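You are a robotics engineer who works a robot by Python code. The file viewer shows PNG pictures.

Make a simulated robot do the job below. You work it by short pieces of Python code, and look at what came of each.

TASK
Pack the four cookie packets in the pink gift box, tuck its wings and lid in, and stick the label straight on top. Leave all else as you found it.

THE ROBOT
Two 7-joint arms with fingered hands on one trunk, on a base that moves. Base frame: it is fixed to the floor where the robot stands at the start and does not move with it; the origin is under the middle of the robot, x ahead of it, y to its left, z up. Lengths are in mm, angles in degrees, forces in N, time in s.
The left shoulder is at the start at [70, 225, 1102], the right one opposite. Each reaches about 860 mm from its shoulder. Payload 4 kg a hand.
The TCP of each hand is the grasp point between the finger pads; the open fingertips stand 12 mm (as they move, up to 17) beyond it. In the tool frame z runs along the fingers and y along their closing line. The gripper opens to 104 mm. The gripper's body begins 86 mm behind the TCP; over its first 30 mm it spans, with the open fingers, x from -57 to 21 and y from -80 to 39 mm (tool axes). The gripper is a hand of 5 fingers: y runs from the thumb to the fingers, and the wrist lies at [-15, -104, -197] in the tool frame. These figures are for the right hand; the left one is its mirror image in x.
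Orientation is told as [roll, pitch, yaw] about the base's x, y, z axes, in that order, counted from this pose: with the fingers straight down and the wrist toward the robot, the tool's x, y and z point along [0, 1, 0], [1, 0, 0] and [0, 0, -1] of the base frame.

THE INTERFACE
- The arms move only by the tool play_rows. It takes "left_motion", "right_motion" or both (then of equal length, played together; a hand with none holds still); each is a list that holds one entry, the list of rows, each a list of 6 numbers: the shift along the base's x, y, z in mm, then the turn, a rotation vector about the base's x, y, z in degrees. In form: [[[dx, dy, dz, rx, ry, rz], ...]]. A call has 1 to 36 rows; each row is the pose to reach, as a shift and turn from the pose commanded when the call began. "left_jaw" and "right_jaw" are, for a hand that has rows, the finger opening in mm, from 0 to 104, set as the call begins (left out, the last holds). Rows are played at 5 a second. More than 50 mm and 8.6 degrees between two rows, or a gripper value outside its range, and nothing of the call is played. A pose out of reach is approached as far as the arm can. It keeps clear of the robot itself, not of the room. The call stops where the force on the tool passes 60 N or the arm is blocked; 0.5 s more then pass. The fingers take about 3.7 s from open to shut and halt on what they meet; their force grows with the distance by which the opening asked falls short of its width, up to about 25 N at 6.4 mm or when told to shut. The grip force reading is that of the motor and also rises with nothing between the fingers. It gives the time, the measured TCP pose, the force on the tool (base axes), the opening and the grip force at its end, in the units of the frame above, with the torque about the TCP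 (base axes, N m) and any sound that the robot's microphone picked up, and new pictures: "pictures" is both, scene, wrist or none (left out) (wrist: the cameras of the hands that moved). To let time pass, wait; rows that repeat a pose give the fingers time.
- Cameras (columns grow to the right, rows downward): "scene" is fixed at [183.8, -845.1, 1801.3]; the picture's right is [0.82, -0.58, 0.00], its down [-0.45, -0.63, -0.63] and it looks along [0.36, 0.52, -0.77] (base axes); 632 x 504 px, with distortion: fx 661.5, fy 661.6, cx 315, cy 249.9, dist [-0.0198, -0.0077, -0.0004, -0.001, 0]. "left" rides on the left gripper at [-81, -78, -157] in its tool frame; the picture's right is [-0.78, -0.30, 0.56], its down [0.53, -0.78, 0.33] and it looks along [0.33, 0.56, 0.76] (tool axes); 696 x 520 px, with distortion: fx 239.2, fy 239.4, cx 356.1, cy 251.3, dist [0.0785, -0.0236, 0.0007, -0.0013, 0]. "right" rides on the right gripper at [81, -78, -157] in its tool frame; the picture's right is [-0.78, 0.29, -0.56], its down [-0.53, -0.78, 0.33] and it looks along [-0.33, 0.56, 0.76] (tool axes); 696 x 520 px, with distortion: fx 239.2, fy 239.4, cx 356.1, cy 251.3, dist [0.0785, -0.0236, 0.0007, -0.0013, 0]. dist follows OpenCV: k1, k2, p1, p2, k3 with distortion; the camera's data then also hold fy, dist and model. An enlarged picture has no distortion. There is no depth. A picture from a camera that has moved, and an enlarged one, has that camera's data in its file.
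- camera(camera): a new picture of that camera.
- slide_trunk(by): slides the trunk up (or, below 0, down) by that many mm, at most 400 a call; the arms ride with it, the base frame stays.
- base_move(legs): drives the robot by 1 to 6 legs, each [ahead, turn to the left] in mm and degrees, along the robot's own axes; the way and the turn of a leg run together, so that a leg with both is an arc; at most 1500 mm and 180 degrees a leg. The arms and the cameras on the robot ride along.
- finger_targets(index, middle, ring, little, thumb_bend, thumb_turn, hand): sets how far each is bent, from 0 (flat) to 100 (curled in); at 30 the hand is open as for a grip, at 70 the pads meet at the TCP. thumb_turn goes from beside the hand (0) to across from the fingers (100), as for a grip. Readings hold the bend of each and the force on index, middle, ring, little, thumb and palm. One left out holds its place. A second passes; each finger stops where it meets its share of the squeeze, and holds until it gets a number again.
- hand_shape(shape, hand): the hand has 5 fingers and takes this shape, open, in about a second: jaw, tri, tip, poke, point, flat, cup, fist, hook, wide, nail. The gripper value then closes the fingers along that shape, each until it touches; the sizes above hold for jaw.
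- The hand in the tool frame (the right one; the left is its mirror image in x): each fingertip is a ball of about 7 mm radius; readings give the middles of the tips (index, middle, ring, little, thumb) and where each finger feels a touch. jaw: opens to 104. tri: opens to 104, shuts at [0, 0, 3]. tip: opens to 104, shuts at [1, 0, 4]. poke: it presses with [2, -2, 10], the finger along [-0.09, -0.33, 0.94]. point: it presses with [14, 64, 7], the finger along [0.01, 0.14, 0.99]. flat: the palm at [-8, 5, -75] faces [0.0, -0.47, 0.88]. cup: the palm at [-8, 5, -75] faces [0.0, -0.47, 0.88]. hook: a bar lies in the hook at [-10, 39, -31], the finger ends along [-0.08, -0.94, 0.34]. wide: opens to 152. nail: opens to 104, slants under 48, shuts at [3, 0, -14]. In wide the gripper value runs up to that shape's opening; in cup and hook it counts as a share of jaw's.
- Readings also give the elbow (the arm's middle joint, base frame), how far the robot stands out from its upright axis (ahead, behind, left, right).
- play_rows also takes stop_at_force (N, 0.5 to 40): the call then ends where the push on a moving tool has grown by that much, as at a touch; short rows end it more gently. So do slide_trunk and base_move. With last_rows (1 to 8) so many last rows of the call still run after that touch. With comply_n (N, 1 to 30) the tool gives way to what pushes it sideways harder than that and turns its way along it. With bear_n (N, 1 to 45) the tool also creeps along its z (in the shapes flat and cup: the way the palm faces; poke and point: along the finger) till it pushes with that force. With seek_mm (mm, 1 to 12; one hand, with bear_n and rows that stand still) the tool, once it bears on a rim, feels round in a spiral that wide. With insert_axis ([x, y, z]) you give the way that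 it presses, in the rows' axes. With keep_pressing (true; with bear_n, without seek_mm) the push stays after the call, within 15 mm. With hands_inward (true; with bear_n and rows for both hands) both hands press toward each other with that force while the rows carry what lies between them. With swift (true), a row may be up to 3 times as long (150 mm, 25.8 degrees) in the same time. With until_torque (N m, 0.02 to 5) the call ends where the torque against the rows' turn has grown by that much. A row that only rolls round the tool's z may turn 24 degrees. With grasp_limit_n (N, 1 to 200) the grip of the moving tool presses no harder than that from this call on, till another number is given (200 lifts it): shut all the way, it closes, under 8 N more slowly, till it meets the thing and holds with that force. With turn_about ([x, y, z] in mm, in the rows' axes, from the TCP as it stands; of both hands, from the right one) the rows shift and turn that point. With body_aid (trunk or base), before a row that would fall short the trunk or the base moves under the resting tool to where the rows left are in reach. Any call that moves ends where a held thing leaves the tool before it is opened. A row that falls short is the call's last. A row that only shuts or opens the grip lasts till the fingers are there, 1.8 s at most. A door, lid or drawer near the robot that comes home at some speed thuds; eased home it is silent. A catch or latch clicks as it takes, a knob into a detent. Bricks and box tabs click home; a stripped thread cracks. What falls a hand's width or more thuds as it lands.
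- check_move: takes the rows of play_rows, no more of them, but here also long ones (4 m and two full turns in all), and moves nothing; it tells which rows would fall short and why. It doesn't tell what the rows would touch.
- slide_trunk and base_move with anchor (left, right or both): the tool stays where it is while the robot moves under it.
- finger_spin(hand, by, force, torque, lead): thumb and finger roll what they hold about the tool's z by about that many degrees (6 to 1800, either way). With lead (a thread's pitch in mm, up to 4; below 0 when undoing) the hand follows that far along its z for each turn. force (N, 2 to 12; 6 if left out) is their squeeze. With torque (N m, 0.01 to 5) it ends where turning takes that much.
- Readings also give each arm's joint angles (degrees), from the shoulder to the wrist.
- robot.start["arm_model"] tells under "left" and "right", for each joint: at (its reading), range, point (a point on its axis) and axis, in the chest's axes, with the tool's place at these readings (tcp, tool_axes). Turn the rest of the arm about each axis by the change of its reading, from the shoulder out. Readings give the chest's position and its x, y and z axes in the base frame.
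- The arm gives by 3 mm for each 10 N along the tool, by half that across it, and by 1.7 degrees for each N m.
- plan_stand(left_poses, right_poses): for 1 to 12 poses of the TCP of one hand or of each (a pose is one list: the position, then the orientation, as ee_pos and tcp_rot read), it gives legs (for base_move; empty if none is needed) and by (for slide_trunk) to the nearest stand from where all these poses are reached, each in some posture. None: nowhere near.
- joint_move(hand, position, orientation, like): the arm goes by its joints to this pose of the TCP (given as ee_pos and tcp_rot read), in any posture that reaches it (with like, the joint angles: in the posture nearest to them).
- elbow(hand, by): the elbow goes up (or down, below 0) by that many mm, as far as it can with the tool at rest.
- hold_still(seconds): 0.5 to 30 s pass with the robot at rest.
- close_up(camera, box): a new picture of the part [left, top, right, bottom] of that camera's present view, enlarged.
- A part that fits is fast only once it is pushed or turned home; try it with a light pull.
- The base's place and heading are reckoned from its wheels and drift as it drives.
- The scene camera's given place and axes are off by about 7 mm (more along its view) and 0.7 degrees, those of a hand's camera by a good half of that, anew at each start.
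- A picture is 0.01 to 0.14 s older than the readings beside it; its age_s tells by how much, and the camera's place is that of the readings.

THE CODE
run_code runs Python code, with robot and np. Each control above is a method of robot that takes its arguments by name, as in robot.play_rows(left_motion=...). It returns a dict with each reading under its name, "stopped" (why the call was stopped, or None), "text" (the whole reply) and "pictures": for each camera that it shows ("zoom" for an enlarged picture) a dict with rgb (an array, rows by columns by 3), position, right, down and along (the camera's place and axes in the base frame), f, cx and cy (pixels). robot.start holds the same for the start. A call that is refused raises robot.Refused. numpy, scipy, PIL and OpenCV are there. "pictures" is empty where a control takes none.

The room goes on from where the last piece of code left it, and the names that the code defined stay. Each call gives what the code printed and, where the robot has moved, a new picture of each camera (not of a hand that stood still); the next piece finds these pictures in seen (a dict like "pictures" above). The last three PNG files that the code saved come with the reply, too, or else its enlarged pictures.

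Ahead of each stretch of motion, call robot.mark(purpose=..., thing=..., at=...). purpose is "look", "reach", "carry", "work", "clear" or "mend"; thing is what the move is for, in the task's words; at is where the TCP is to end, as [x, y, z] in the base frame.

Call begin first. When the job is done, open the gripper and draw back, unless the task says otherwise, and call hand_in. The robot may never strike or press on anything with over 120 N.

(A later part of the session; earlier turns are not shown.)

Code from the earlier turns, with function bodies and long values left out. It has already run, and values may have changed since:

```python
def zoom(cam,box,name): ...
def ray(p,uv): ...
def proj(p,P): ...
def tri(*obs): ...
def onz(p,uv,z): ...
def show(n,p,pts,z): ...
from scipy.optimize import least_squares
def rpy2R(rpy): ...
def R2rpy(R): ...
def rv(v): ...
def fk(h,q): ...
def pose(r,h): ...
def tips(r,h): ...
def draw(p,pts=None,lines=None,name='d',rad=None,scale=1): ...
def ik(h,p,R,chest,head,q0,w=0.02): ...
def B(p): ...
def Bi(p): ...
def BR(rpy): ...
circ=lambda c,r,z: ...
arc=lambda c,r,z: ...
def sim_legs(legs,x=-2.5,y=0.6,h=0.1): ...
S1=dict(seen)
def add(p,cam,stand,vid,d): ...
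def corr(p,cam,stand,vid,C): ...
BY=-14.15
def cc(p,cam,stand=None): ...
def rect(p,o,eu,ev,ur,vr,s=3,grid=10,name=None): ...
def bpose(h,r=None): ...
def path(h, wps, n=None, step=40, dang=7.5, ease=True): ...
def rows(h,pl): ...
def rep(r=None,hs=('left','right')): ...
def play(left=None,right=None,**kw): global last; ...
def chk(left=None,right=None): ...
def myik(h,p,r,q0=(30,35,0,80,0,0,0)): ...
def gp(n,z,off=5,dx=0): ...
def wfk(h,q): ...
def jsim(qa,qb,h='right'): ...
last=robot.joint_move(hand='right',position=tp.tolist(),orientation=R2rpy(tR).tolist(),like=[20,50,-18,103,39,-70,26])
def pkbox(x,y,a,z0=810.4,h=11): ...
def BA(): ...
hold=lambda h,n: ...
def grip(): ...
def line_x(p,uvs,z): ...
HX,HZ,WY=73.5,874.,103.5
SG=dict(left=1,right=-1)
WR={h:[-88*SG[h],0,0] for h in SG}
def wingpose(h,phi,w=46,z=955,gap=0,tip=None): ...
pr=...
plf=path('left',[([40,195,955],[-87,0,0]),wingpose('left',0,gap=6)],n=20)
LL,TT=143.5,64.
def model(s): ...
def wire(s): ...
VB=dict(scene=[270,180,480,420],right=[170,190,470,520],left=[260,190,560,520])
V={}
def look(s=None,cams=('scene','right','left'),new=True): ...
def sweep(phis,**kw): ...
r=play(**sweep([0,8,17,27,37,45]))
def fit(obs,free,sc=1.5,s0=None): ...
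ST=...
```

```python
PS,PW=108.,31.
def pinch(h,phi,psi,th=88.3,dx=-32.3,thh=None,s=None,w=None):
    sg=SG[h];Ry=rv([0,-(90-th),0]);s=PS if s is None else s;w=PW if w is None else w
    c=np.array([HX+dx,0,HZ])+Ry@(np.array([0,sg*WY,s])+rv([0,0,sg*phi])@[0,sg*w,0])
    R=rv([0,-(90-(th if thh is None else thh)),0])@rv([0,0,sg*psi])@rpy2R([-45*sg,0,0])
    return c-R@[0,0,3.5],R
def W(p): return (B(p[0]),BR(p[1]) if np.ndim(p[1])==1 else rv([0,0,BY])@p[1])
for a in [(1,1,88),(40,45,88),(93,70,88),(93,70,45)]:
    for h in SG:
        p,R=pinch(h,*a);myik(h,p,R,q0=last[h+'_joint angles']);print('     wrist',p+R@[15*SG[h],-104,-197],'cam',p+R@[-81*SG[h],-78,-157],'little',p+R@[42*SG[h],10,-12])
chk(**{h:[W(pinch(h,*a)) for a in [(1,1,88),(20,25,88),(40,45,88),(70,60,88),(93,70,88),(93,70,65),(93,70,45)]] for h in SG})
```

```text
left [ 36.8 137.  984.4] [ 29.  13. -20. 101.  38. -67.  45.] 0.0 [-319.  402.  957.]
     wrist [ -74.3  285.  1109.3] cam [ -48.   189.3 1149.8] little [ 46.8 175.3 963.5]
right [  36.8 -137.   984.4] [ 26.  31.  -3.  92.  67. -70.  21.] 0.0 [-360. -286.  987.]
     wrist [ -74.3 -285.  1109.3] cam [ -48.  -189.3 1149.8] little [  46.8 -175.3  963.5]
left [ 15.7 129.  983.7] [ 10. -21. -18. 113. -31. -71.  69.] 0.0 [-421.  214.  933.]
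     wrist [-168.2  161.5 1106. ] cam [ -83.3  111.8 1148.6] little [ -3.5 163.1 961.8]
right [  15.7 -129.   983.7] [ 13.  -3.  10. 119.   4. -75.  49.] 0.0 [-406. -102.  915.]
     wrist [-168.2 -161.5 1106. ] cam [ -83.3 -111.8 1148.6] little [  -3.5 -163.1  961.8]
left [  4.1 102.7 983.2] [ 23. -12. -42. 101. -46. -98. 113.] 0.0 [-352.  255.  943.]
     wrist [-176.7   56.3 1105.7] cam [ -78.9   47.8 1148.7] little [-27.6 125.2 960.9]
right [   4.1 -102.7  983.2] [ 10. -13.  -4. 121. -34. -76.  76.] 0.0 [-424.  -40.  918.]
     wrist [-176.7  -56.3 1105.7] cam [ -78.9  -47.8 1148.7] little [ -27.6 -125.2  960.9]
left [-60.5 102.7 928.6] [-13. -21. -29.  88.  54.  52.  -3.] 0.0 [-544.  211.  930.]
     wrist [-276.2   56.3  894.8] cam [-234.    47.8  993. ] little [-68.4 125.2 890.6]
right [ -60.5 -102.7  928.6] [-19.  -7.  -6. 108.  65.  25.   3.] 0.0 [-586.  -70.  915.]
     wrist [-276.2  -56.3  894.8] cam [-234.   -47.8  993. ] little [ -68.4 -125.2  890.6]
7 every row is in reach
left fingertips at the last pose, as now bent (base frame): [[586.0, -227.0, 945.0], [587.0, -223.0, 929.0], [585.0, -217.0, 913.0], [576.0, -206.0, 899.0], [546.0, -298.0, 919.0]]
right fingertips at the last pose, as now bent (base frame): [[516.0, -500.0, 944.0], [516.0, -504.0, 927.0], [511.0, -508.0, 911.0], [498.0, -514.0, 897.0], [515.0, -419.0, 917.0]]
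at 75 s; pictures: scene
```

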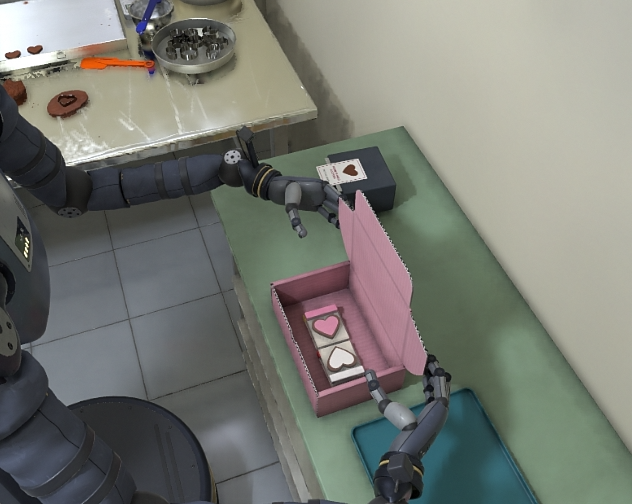

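```python
robot.mark(purpose='reach',thing='wings of the gift box',at=B(pinch('right',1,1)[0]).tolist())
pl={h:path(h,[pinch(h,0.5,0.5,89)],n=9) for h in SG}
pl={h:v+[v[-1]]*4 for h,v in pl.items()}
r=play(**pl,left_jaw=0,right_jaw=0,grasp_limit_n=12)
ST.update(th=89,pl=0,pr=0);look(ST)
```

```text
t 78.5 stopped None {'left_mean force': [-0.03, 0.06, 0.24], 'left_touch': [[-6.5, -0.9, 5.4], [11.8, -1.7, 2.6], [28.2, -1.7, 0.6], None, [-0.4, -4.3, 3.0]], 'right_mean force': [0.19, -0.11, 0.16], 'right_touch': [[6.2, -1.2, 4.2], [-10.9, -2.5, 3.4], [-26.8, -3.3, 0.9], None, [0.0, -3.6, 3.0]], "left joints allow a turn about the tool's z of": [150.0, -150.0], "right joints allow a turn about the tool's z of": [150.0, -100.0]}
  left [ 38.  138.6 986.1] [-45.2  -0.7   0.3] F [-0.3 -0.4  0.1] w 0.0 gf 12.2 ff [7.0, 1.6, 2.9, 0.0, 11.4, 0.0] 
    q [33.5, 21.2, -29.1, 100.0, 43.0, -61.7, 52.1] el [-304.6  446.3  980.7] 
    tips [[-5.5, 4.7, 4.5], [10.5, 3.7, 2.0], [28.6, 2.6, 1.6], [42.7, 1.0, -11.8], [-1.9, -8.8, 3.1]]
  right [  39.2 -137.4  984.2] [45.1 -1.  -0.3] F [ 0.  -0.6  1.3] w 0.0 gf 11.9 ff [6.2, 3.5, 2.3, 0.0, 11.3, 0.1] 
    q [27.9, 36.6, -8.7, 90.3, 72.0, -65.7, 22.1] el [-359.4 -308.7 1005.9] 
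    tips [[5.6, 3.4, 3.9], [-11.0, 3.4, 4.2], [-27.7, 1.4, 1.3], [-41.6, 1.0, -11.3], [0.1, -10.7, 2.9]]
at 79 s; pictures: scene, right, left, v_scene.png, v_right.png, v_left.png
```

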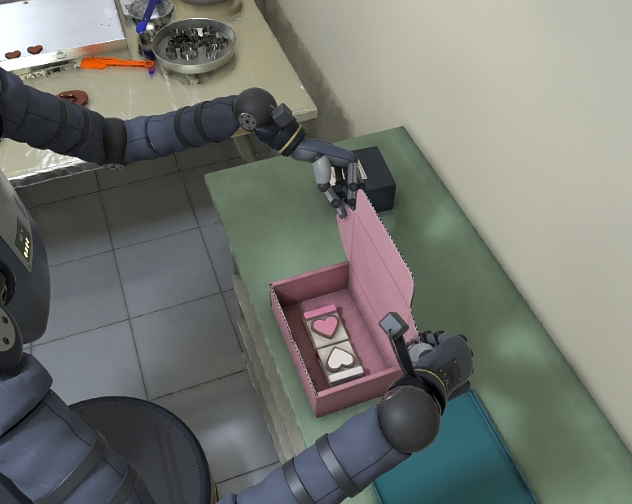

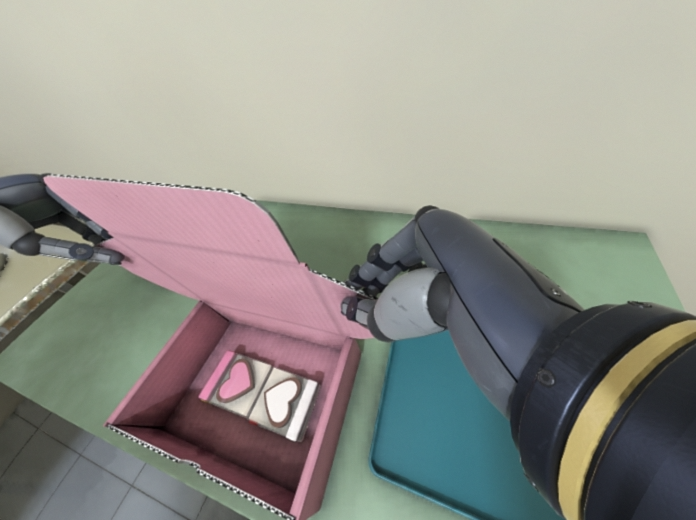

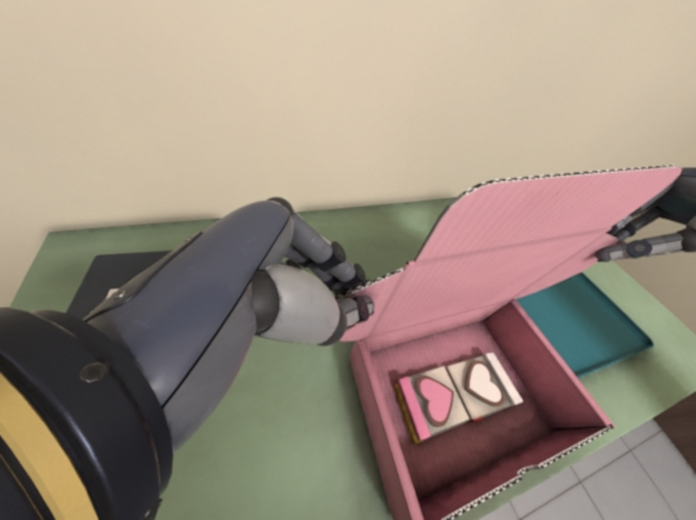

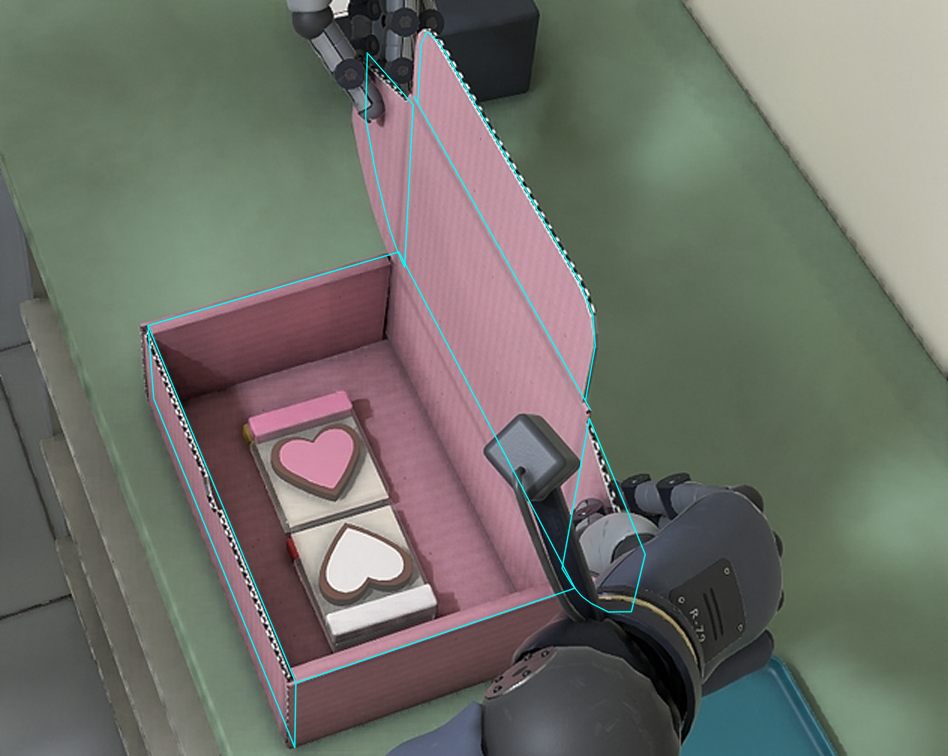

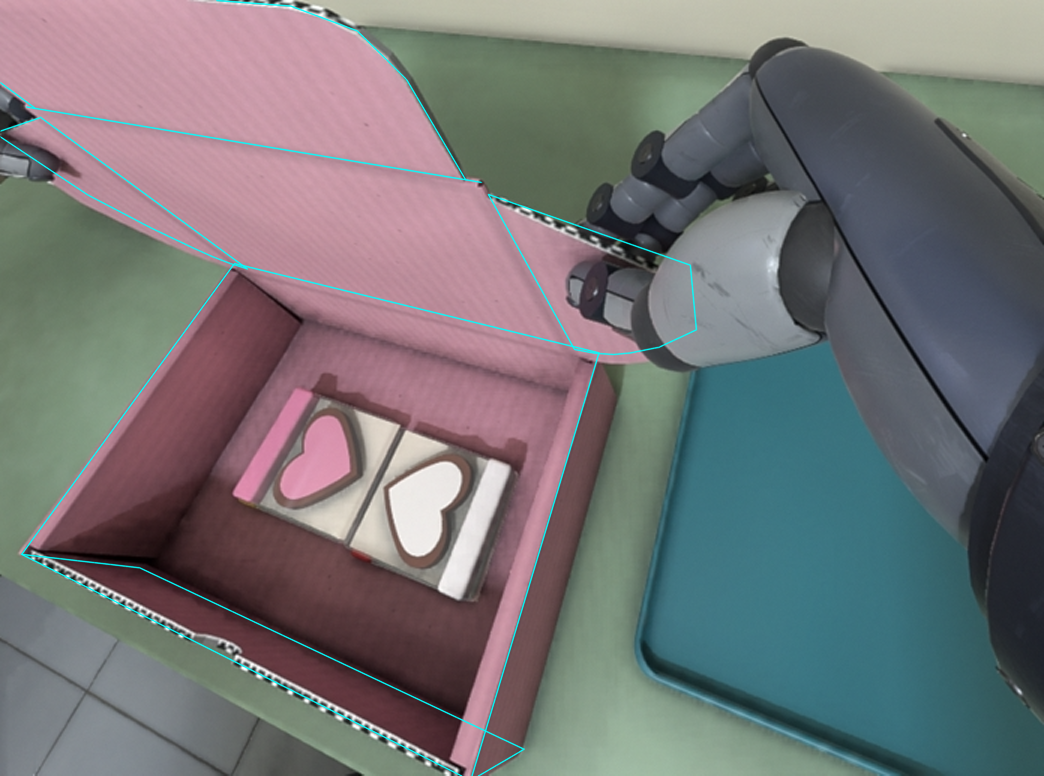

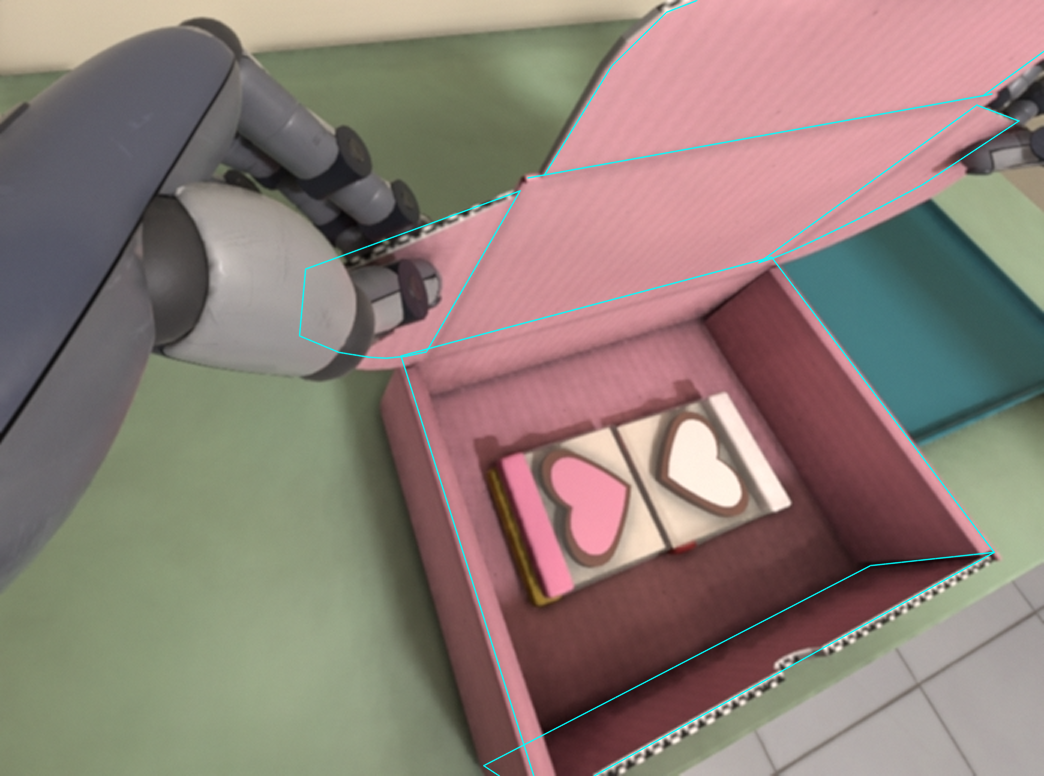

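```python
PS,PW=108.,32.
def pinch(h,phi,psi,th=89,dx=-32.3,thh=None,s=None,w=None):
    sg=SG[h];Ry=rv([0,-(90-th),0]);s=PS if s is None else s;w=PW if w is None else w
    c=np.array([HX+dx,0,HZ])+Ry@(np.array([0,sg*WY,s])+rv([0,0,sg*phi])@[0,sg*w,0])
    R=rv([0,-(90-(th if thh is None else thh)),0])@rv([0,0,sg*psi])@rpy2R([-45*sg,0,0])
    return c-R@[0,-2.7,3.5],R
robot.mark(purpose='work',thing='wings of the gift box',at=B(pinch('right',92,62,89,-15)[0]).tolist())
seq=[(10,4,89,-32),(17,11,89,-30.5),(25,18,89,-29),(33,25,89,-27),(41,32,89,-25),(50,38,89,-23),(58,43,89,-21.5)]
r=play(**{h:[W(pinch(h,*a)) for a in seq] for h in SG})
print(r['left_moment'],r['right_moment'])
VB.update(right=[20,120,460,520],left=[250,120,690,520])
ST.update(th=89,pl=58,pr=58,dx=-21.5);look(ST)
```

```text
t 80.5 stopped None {'left_touch': [[-5.9, -0.3, 4.3], [11.3, -1.0, 3.9], [27.1, -3.7, 1.1], None, [1.2, -3.5, 3.1]], 'right_touch': [[5.9, -1.4, 3.7], [-10.7, -2.5, 3.6], [-26.9, -4.3, 0.5], None, [0.1, -5.7, 3.4]], "left joints allow a turn about the tool's z of": [360.0, -50.0], "right joints allow a turn about the tool's z of": [60.0, -60.0]}
  left [ 21.4 127.4 985.3] [-45.8  -0.9  43.4] F [0.2 4.6 0.4] w 0.0 gf 11.4 ff [8.7, 3.0, 2.7, 0.1, 10.6, 0.0] 
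    q [29.8, 11.0, -42.9, 111.5, -11.4, -85.1, 103.5] el [-318.2  383.3  954.9] 
    tips [[-4.3, 3.6, 5.6], [10.5, 3.7, 2.0], [27.7, 1.8, 0.1], [42.7, 1.0, -11.8], [-0.3, -9.1, 2.7]]
  right [  21.6 -128.1  984.4] [ 45.8  -0.9 -43.6] F [-0.7 -5.4  1.3] w 0.0 gf 12.3 ff [8.8, 4.2, 2.4, 0.0, 11.4, 0.0] 
    q [14.0, 24.1, -7.6, 118.0, 13.1, -71.5, 76.7] el [-408.7 -248.7  944.2] 
    tips [[5.2, 3.8, 4.0], [-11.0, 3.4, 4.2], [-26.3, 1.5, 0.1], [-41.6, 1.0, -11.3], [0.1, -10.7, 2.9]]
[0.07, -0.05, 0.01] [-0.04, 0.04, 0.03]
at 80 s; pictures: scene, right, left, v_scene.png, v_right.png, v_left.png
```

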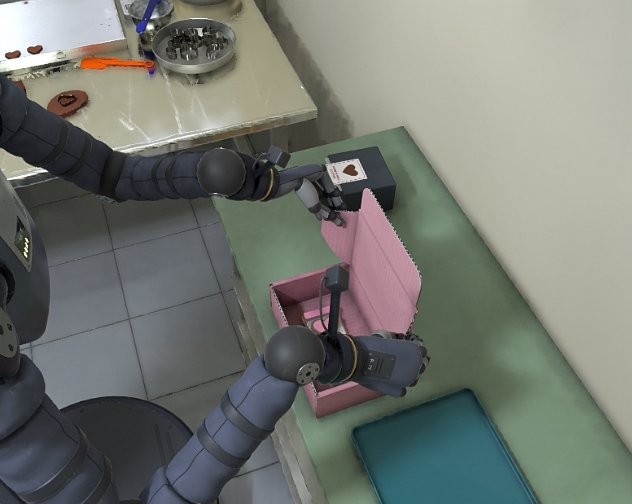

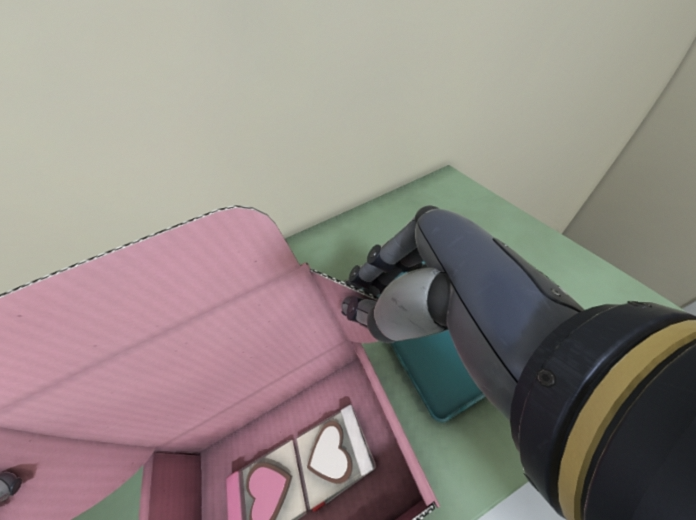

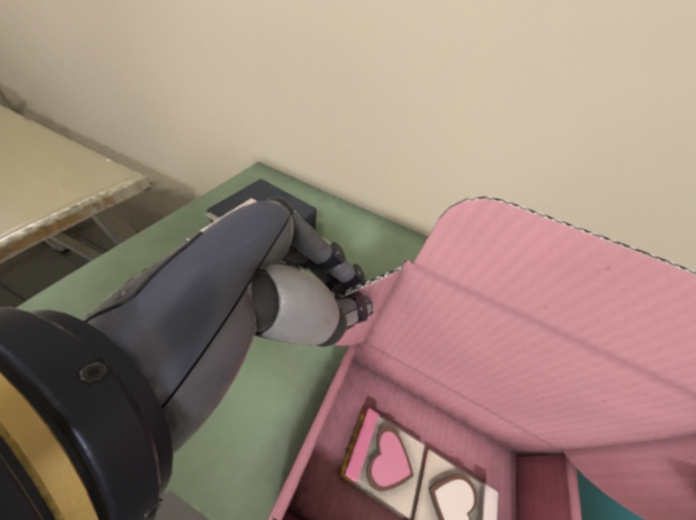

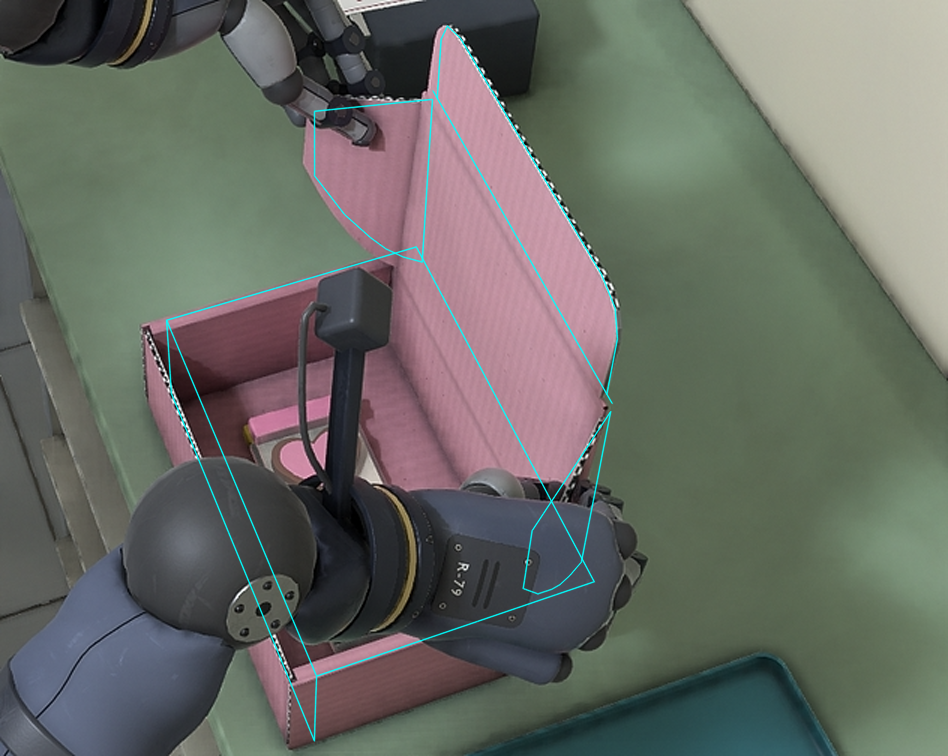

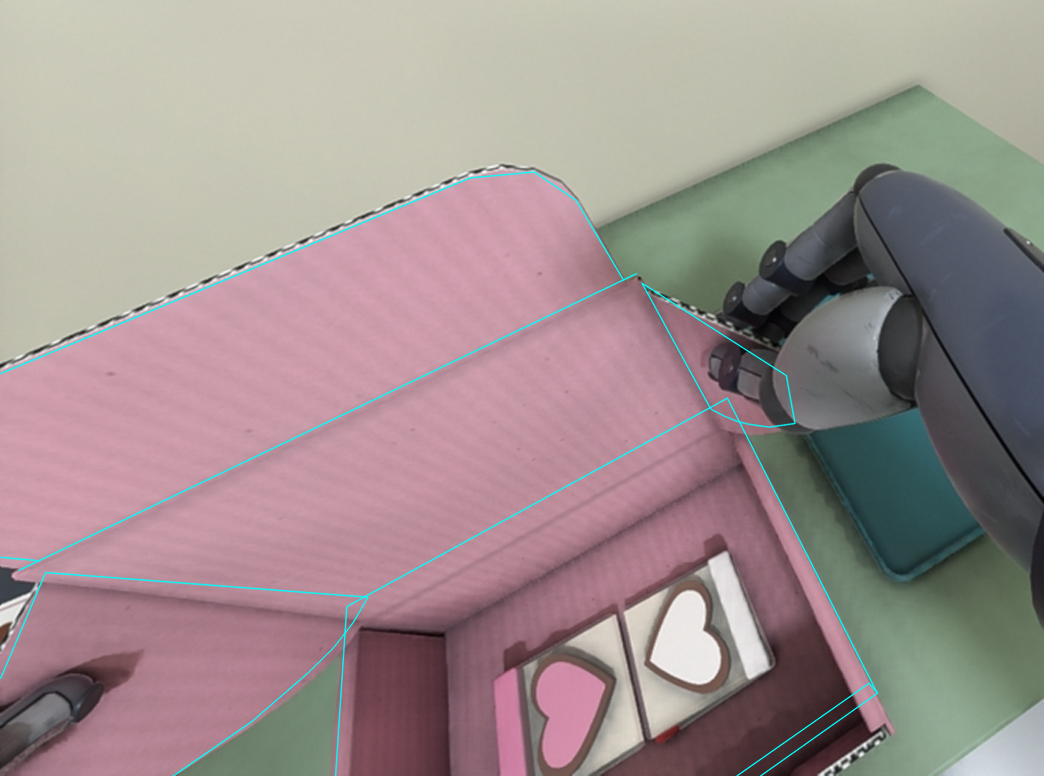

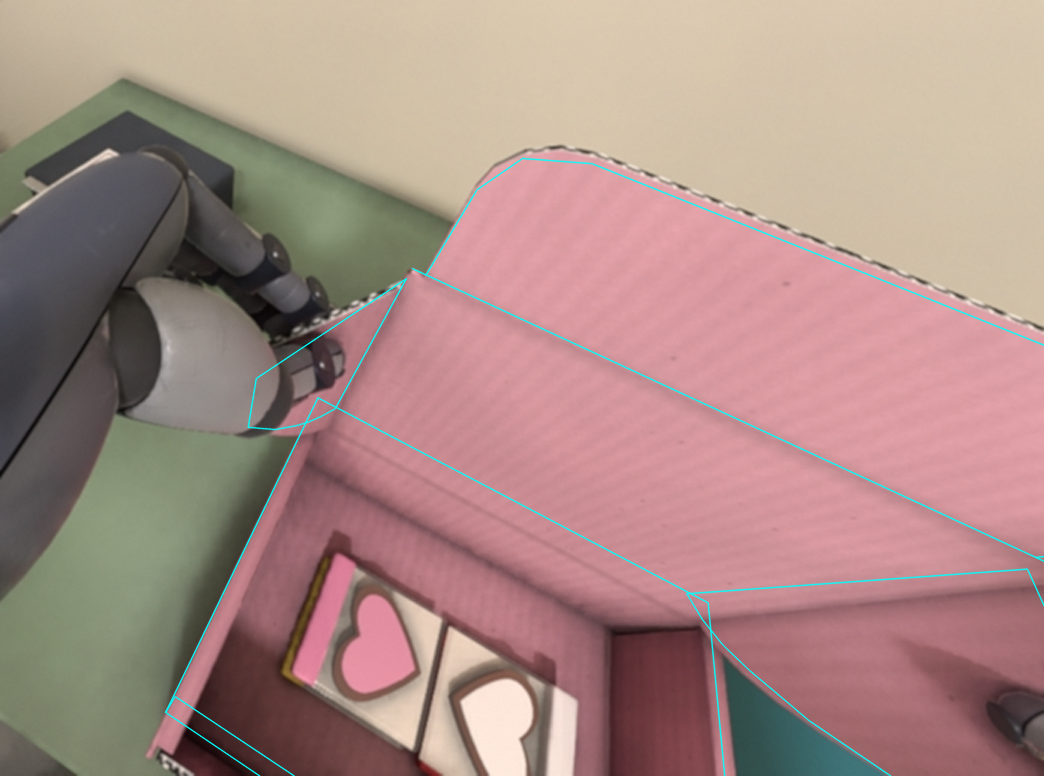

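```python
seq=[(66,49,94,-34),(76,55,93,-34),(86,60,91.5,-34),(96,64,90,-34)]
r=play(**{h:[W(pinch(h,*a)) for a in seq] for h in SG})
print(r['left_moment'],r['right_moment'])
ST.update(th=90,pl=93,pr=93,dx=-34);look(ST)
```

```text
t 81.8 stopped None {'left_touch': [[-8.3, 3.3, 6.3], [7.8, -1.5, 3.8], None, None, [-1.3, -3.4, 1.1]], 'right_touch': [[6.1, 3.9, 6.6], [-7.8, -1.6, 7.1], None, None, [0.2, -5.0, -1.4]], "left joints allow a turn about the tool's z of": [330.0, -20.0], "right joints allow a turn about the tool's z of": [50.0, -360.0]}
  left [  5.9 109.4 984.7] [-45.3  -0.1  64.9] F [-1.4  8.8 -0.6] w 0.0 gf 12.0 ff [16.2, 2.3, 0.1, 0.0, 10.1, 0.0] 
    q [33.4, 0.4, -51.3, 104.1, -27.7, -104.6, 119.9] el [-301.1  320.7  964.3] 
    tips [[-7.0, 7.3, 4.8], [10.7, 3.0, 3.1], [27.2, -0.5, -1.4], [42.7, 1.0, -11.8], [-1.8, -8.2, 2.9]]
  right [   6.9 -106.4  984.2] [ 45.1  -0.3 -64.3] F [-0.  -9.   1.1] w 0.0 gf 11.9 ff [15.3, 4.6, 0.0, 0.0, 11.4, 0.0] 
    q [15.1, 12.9, -16.8, 121.3, -16.5, -86.9, 93.5] el [-397.5 -182.1  926.9] 
    tips [[5.3, 7.4, 4.6], [-10.2, 1.9, 4.9], [-27.7, -2.2, -1.0], [-41.6, 1.0, -11.3], [1.8, -9.2, 3.4]]
[-0.03, -0.04, 0.21] [-0.05, -0.03, -0.22]
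at 82 s; pictures: scene, right, left, v_scene.png, v_right.png, v_left.png
```

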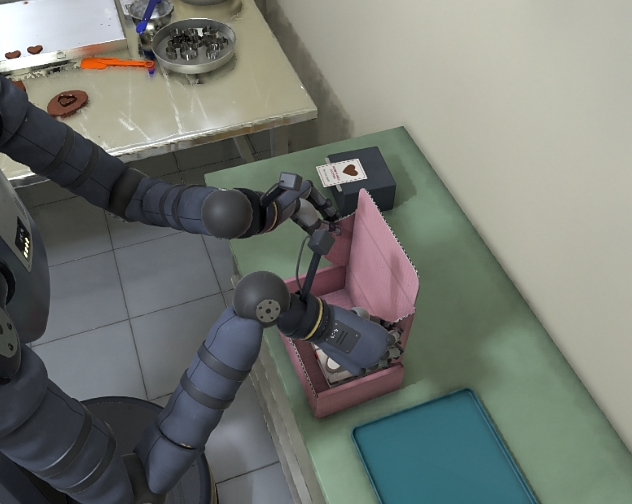

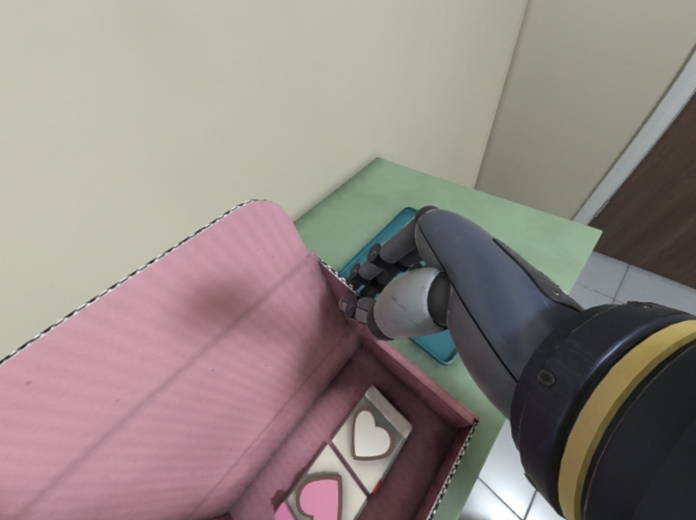

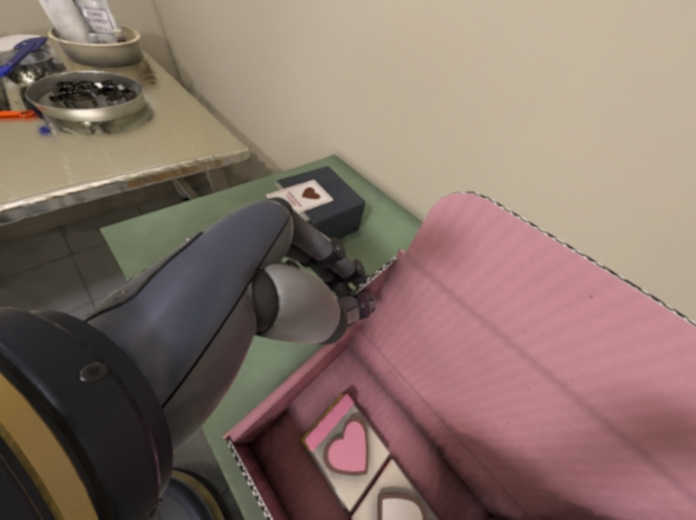

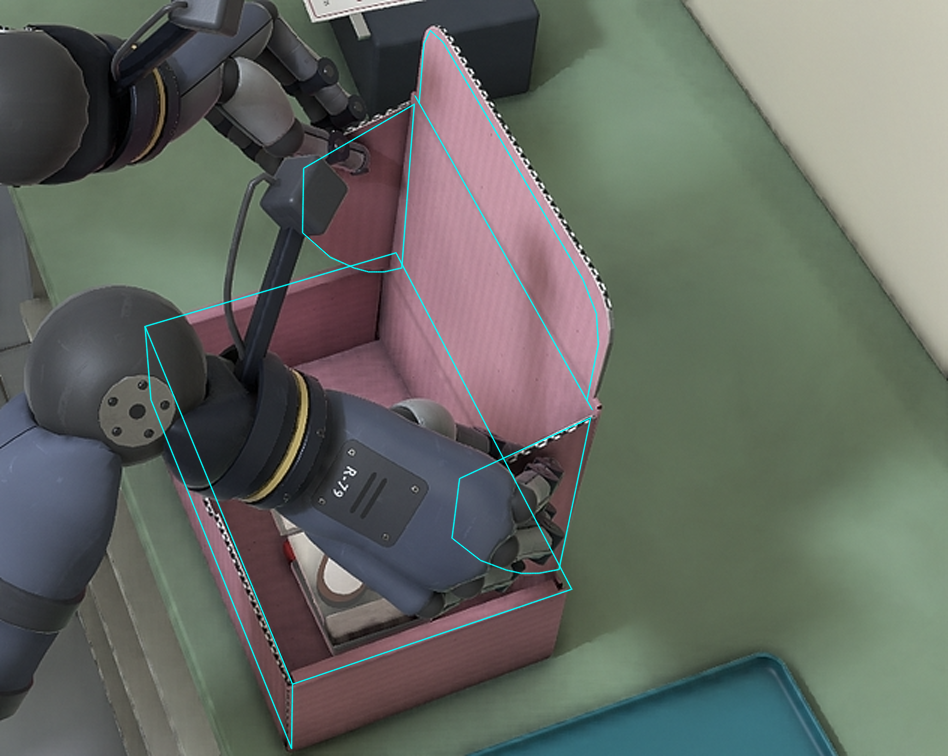

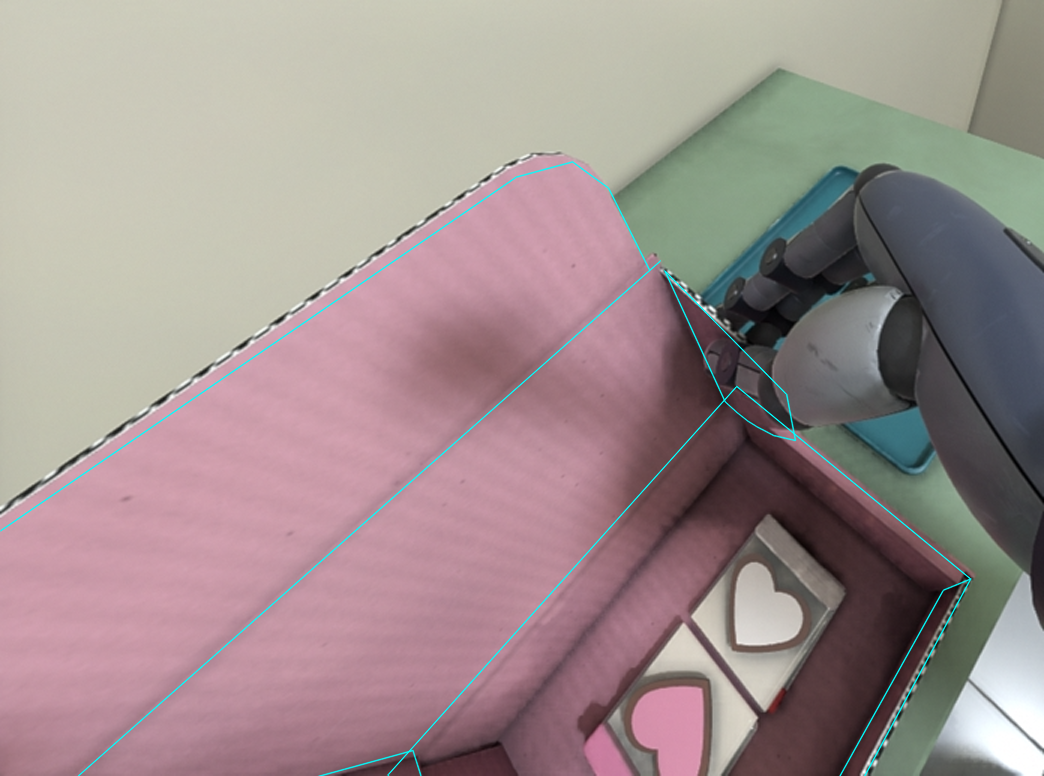

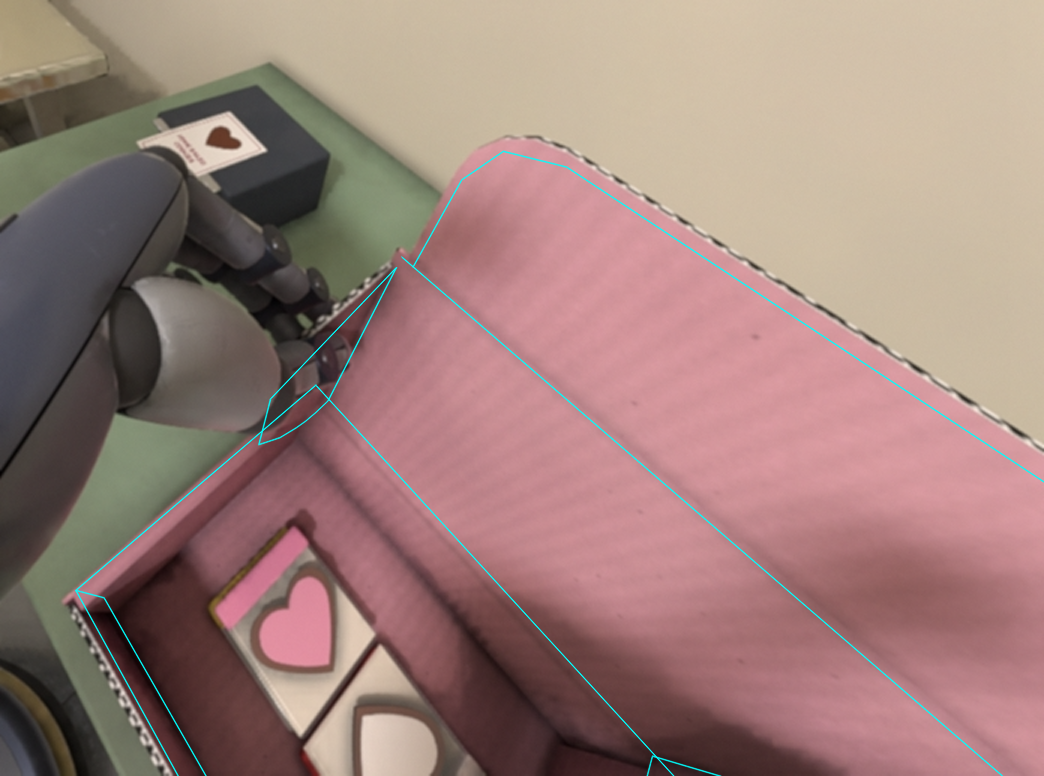

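```python
def touch(h):
    p,R=pose(last,h);return [None if t is None else Bi(p+R@np.array(t)).round(1).tolist() for t in last.get(h+'_touch',[])]
for h in SG: print(h,touch(h))
e1=zoom('scene',[325,195,395,280],'e1')
e2=zoom('right',[300,240,420,400],'e2')
e3=zoom('left',[290,240,420,400],'e3')
```

```text
left [[16.7, 108.0, 986.2], [2.8, 109.2, 976.5], None, None, [6.0, 105.6, 984.8]]
right [[16.7, -106.0, 983.9], [5.8, -105.2, 973.7], None, None, [4.0, -102.3, 985.3]]
at 82 s; pictures: e1.png, e2.png, e3.png
```

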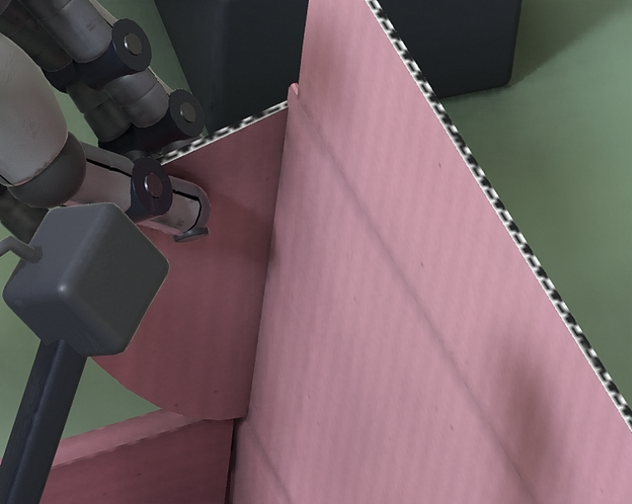

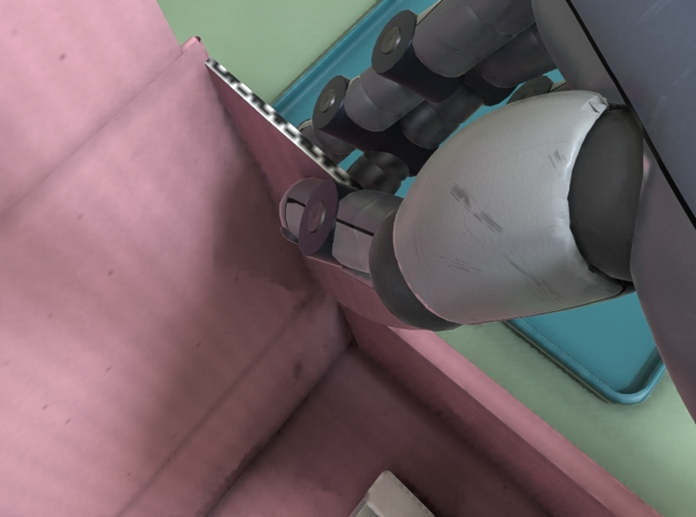

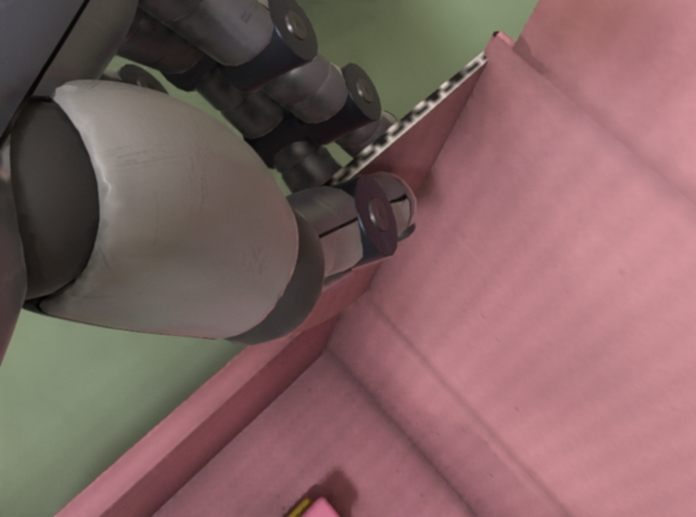

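```python
seq=[(99,67,88,-34),(100,68,84,-34),(100,68,79,-34),(100,68,73,-34),(100,68,67,-34)]
pl={h:[W(pinch(h,*a)) for a in seq] for h in SG}
r=play(**pl)
print(r['left_moment'],r['right_moment'])
for h in SG: print(h,touch(h))
VB['scene']=[255,190,465,425]
ST.update(th=68,pl=91,pr=91,dx=-35);look(ST)
```

```text
t 83.3 stopped None {'left_touch': [[-7.7, 4.6, 7.1], [6.5, 1.2, 8.8], None, None, [-1.2, -4.7, -1.8]], 'right_touch': [[7.0, 5.9, 7.5], [-8.0, 0.4, 9.3], None, None, [0.1, -4.4, -3.5]], "left joints allow a turn about the tool's z of": [280.0, -40.0], "right joints allow a turn about the tool's z of": [50.0, -190.0]}
  left [-35.  103.6 966.3] [-66.6  -8.3  70.1] F [-2.2 10.   2.9] w 0.0 gf 11.5 ff [16.2, 4.1, 0.1, 0.0, 10.8, 0.0] 
    q [25.4, 5.2, -66.3, 103.3, -52.2, -98.0, 142.6] el [-342.   347.8  937.3] 
    tips [[-6.7, 9.1, 5.7], [9.9, 4.2, 3.5], [27.2, -0.5, -1.4], [42.7, 1.0, -11.8], [-2.7, -6.6, 3.5]]
  right [ -34.8 -104.1  965.2] [ 66.5  -8.5 -69.9] F [  0.1 -10.    5.6] w 0.0 gf 12.0 ff [17.5, 4.5, 0.0, 0.0, 11.9, 0.0] 
    q [-5.8, 14.0, -20.4, 123.7, -45.1, -58.4, 121.2] el [-516.4 -189.4  911.2] 
    tips [[6.3, 7.4, 6.0], [-10.5, 3.1, 5.0], [-27.7, -2.2, -1.0], [-41.6, 1.0, -11.3], [2.1, -8.1, 3.1]]
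[-0.04, -0.01, 0.26] [0.0, -0.05, -0.31]
left [[-24.7, 104.0, 971.2], [-29.0, 104.1, 957.1], None, None, [-37.8, 99.4, 967.4]]
right [[-23.9, -105.8, 969.5], [-29.1, -104.1, 954.3], None, None, [-39.4, -100.9, 966.0]]
at 83 s; pictures: scene, right, left, v_scene.png, v_right.png, v_left.png
```

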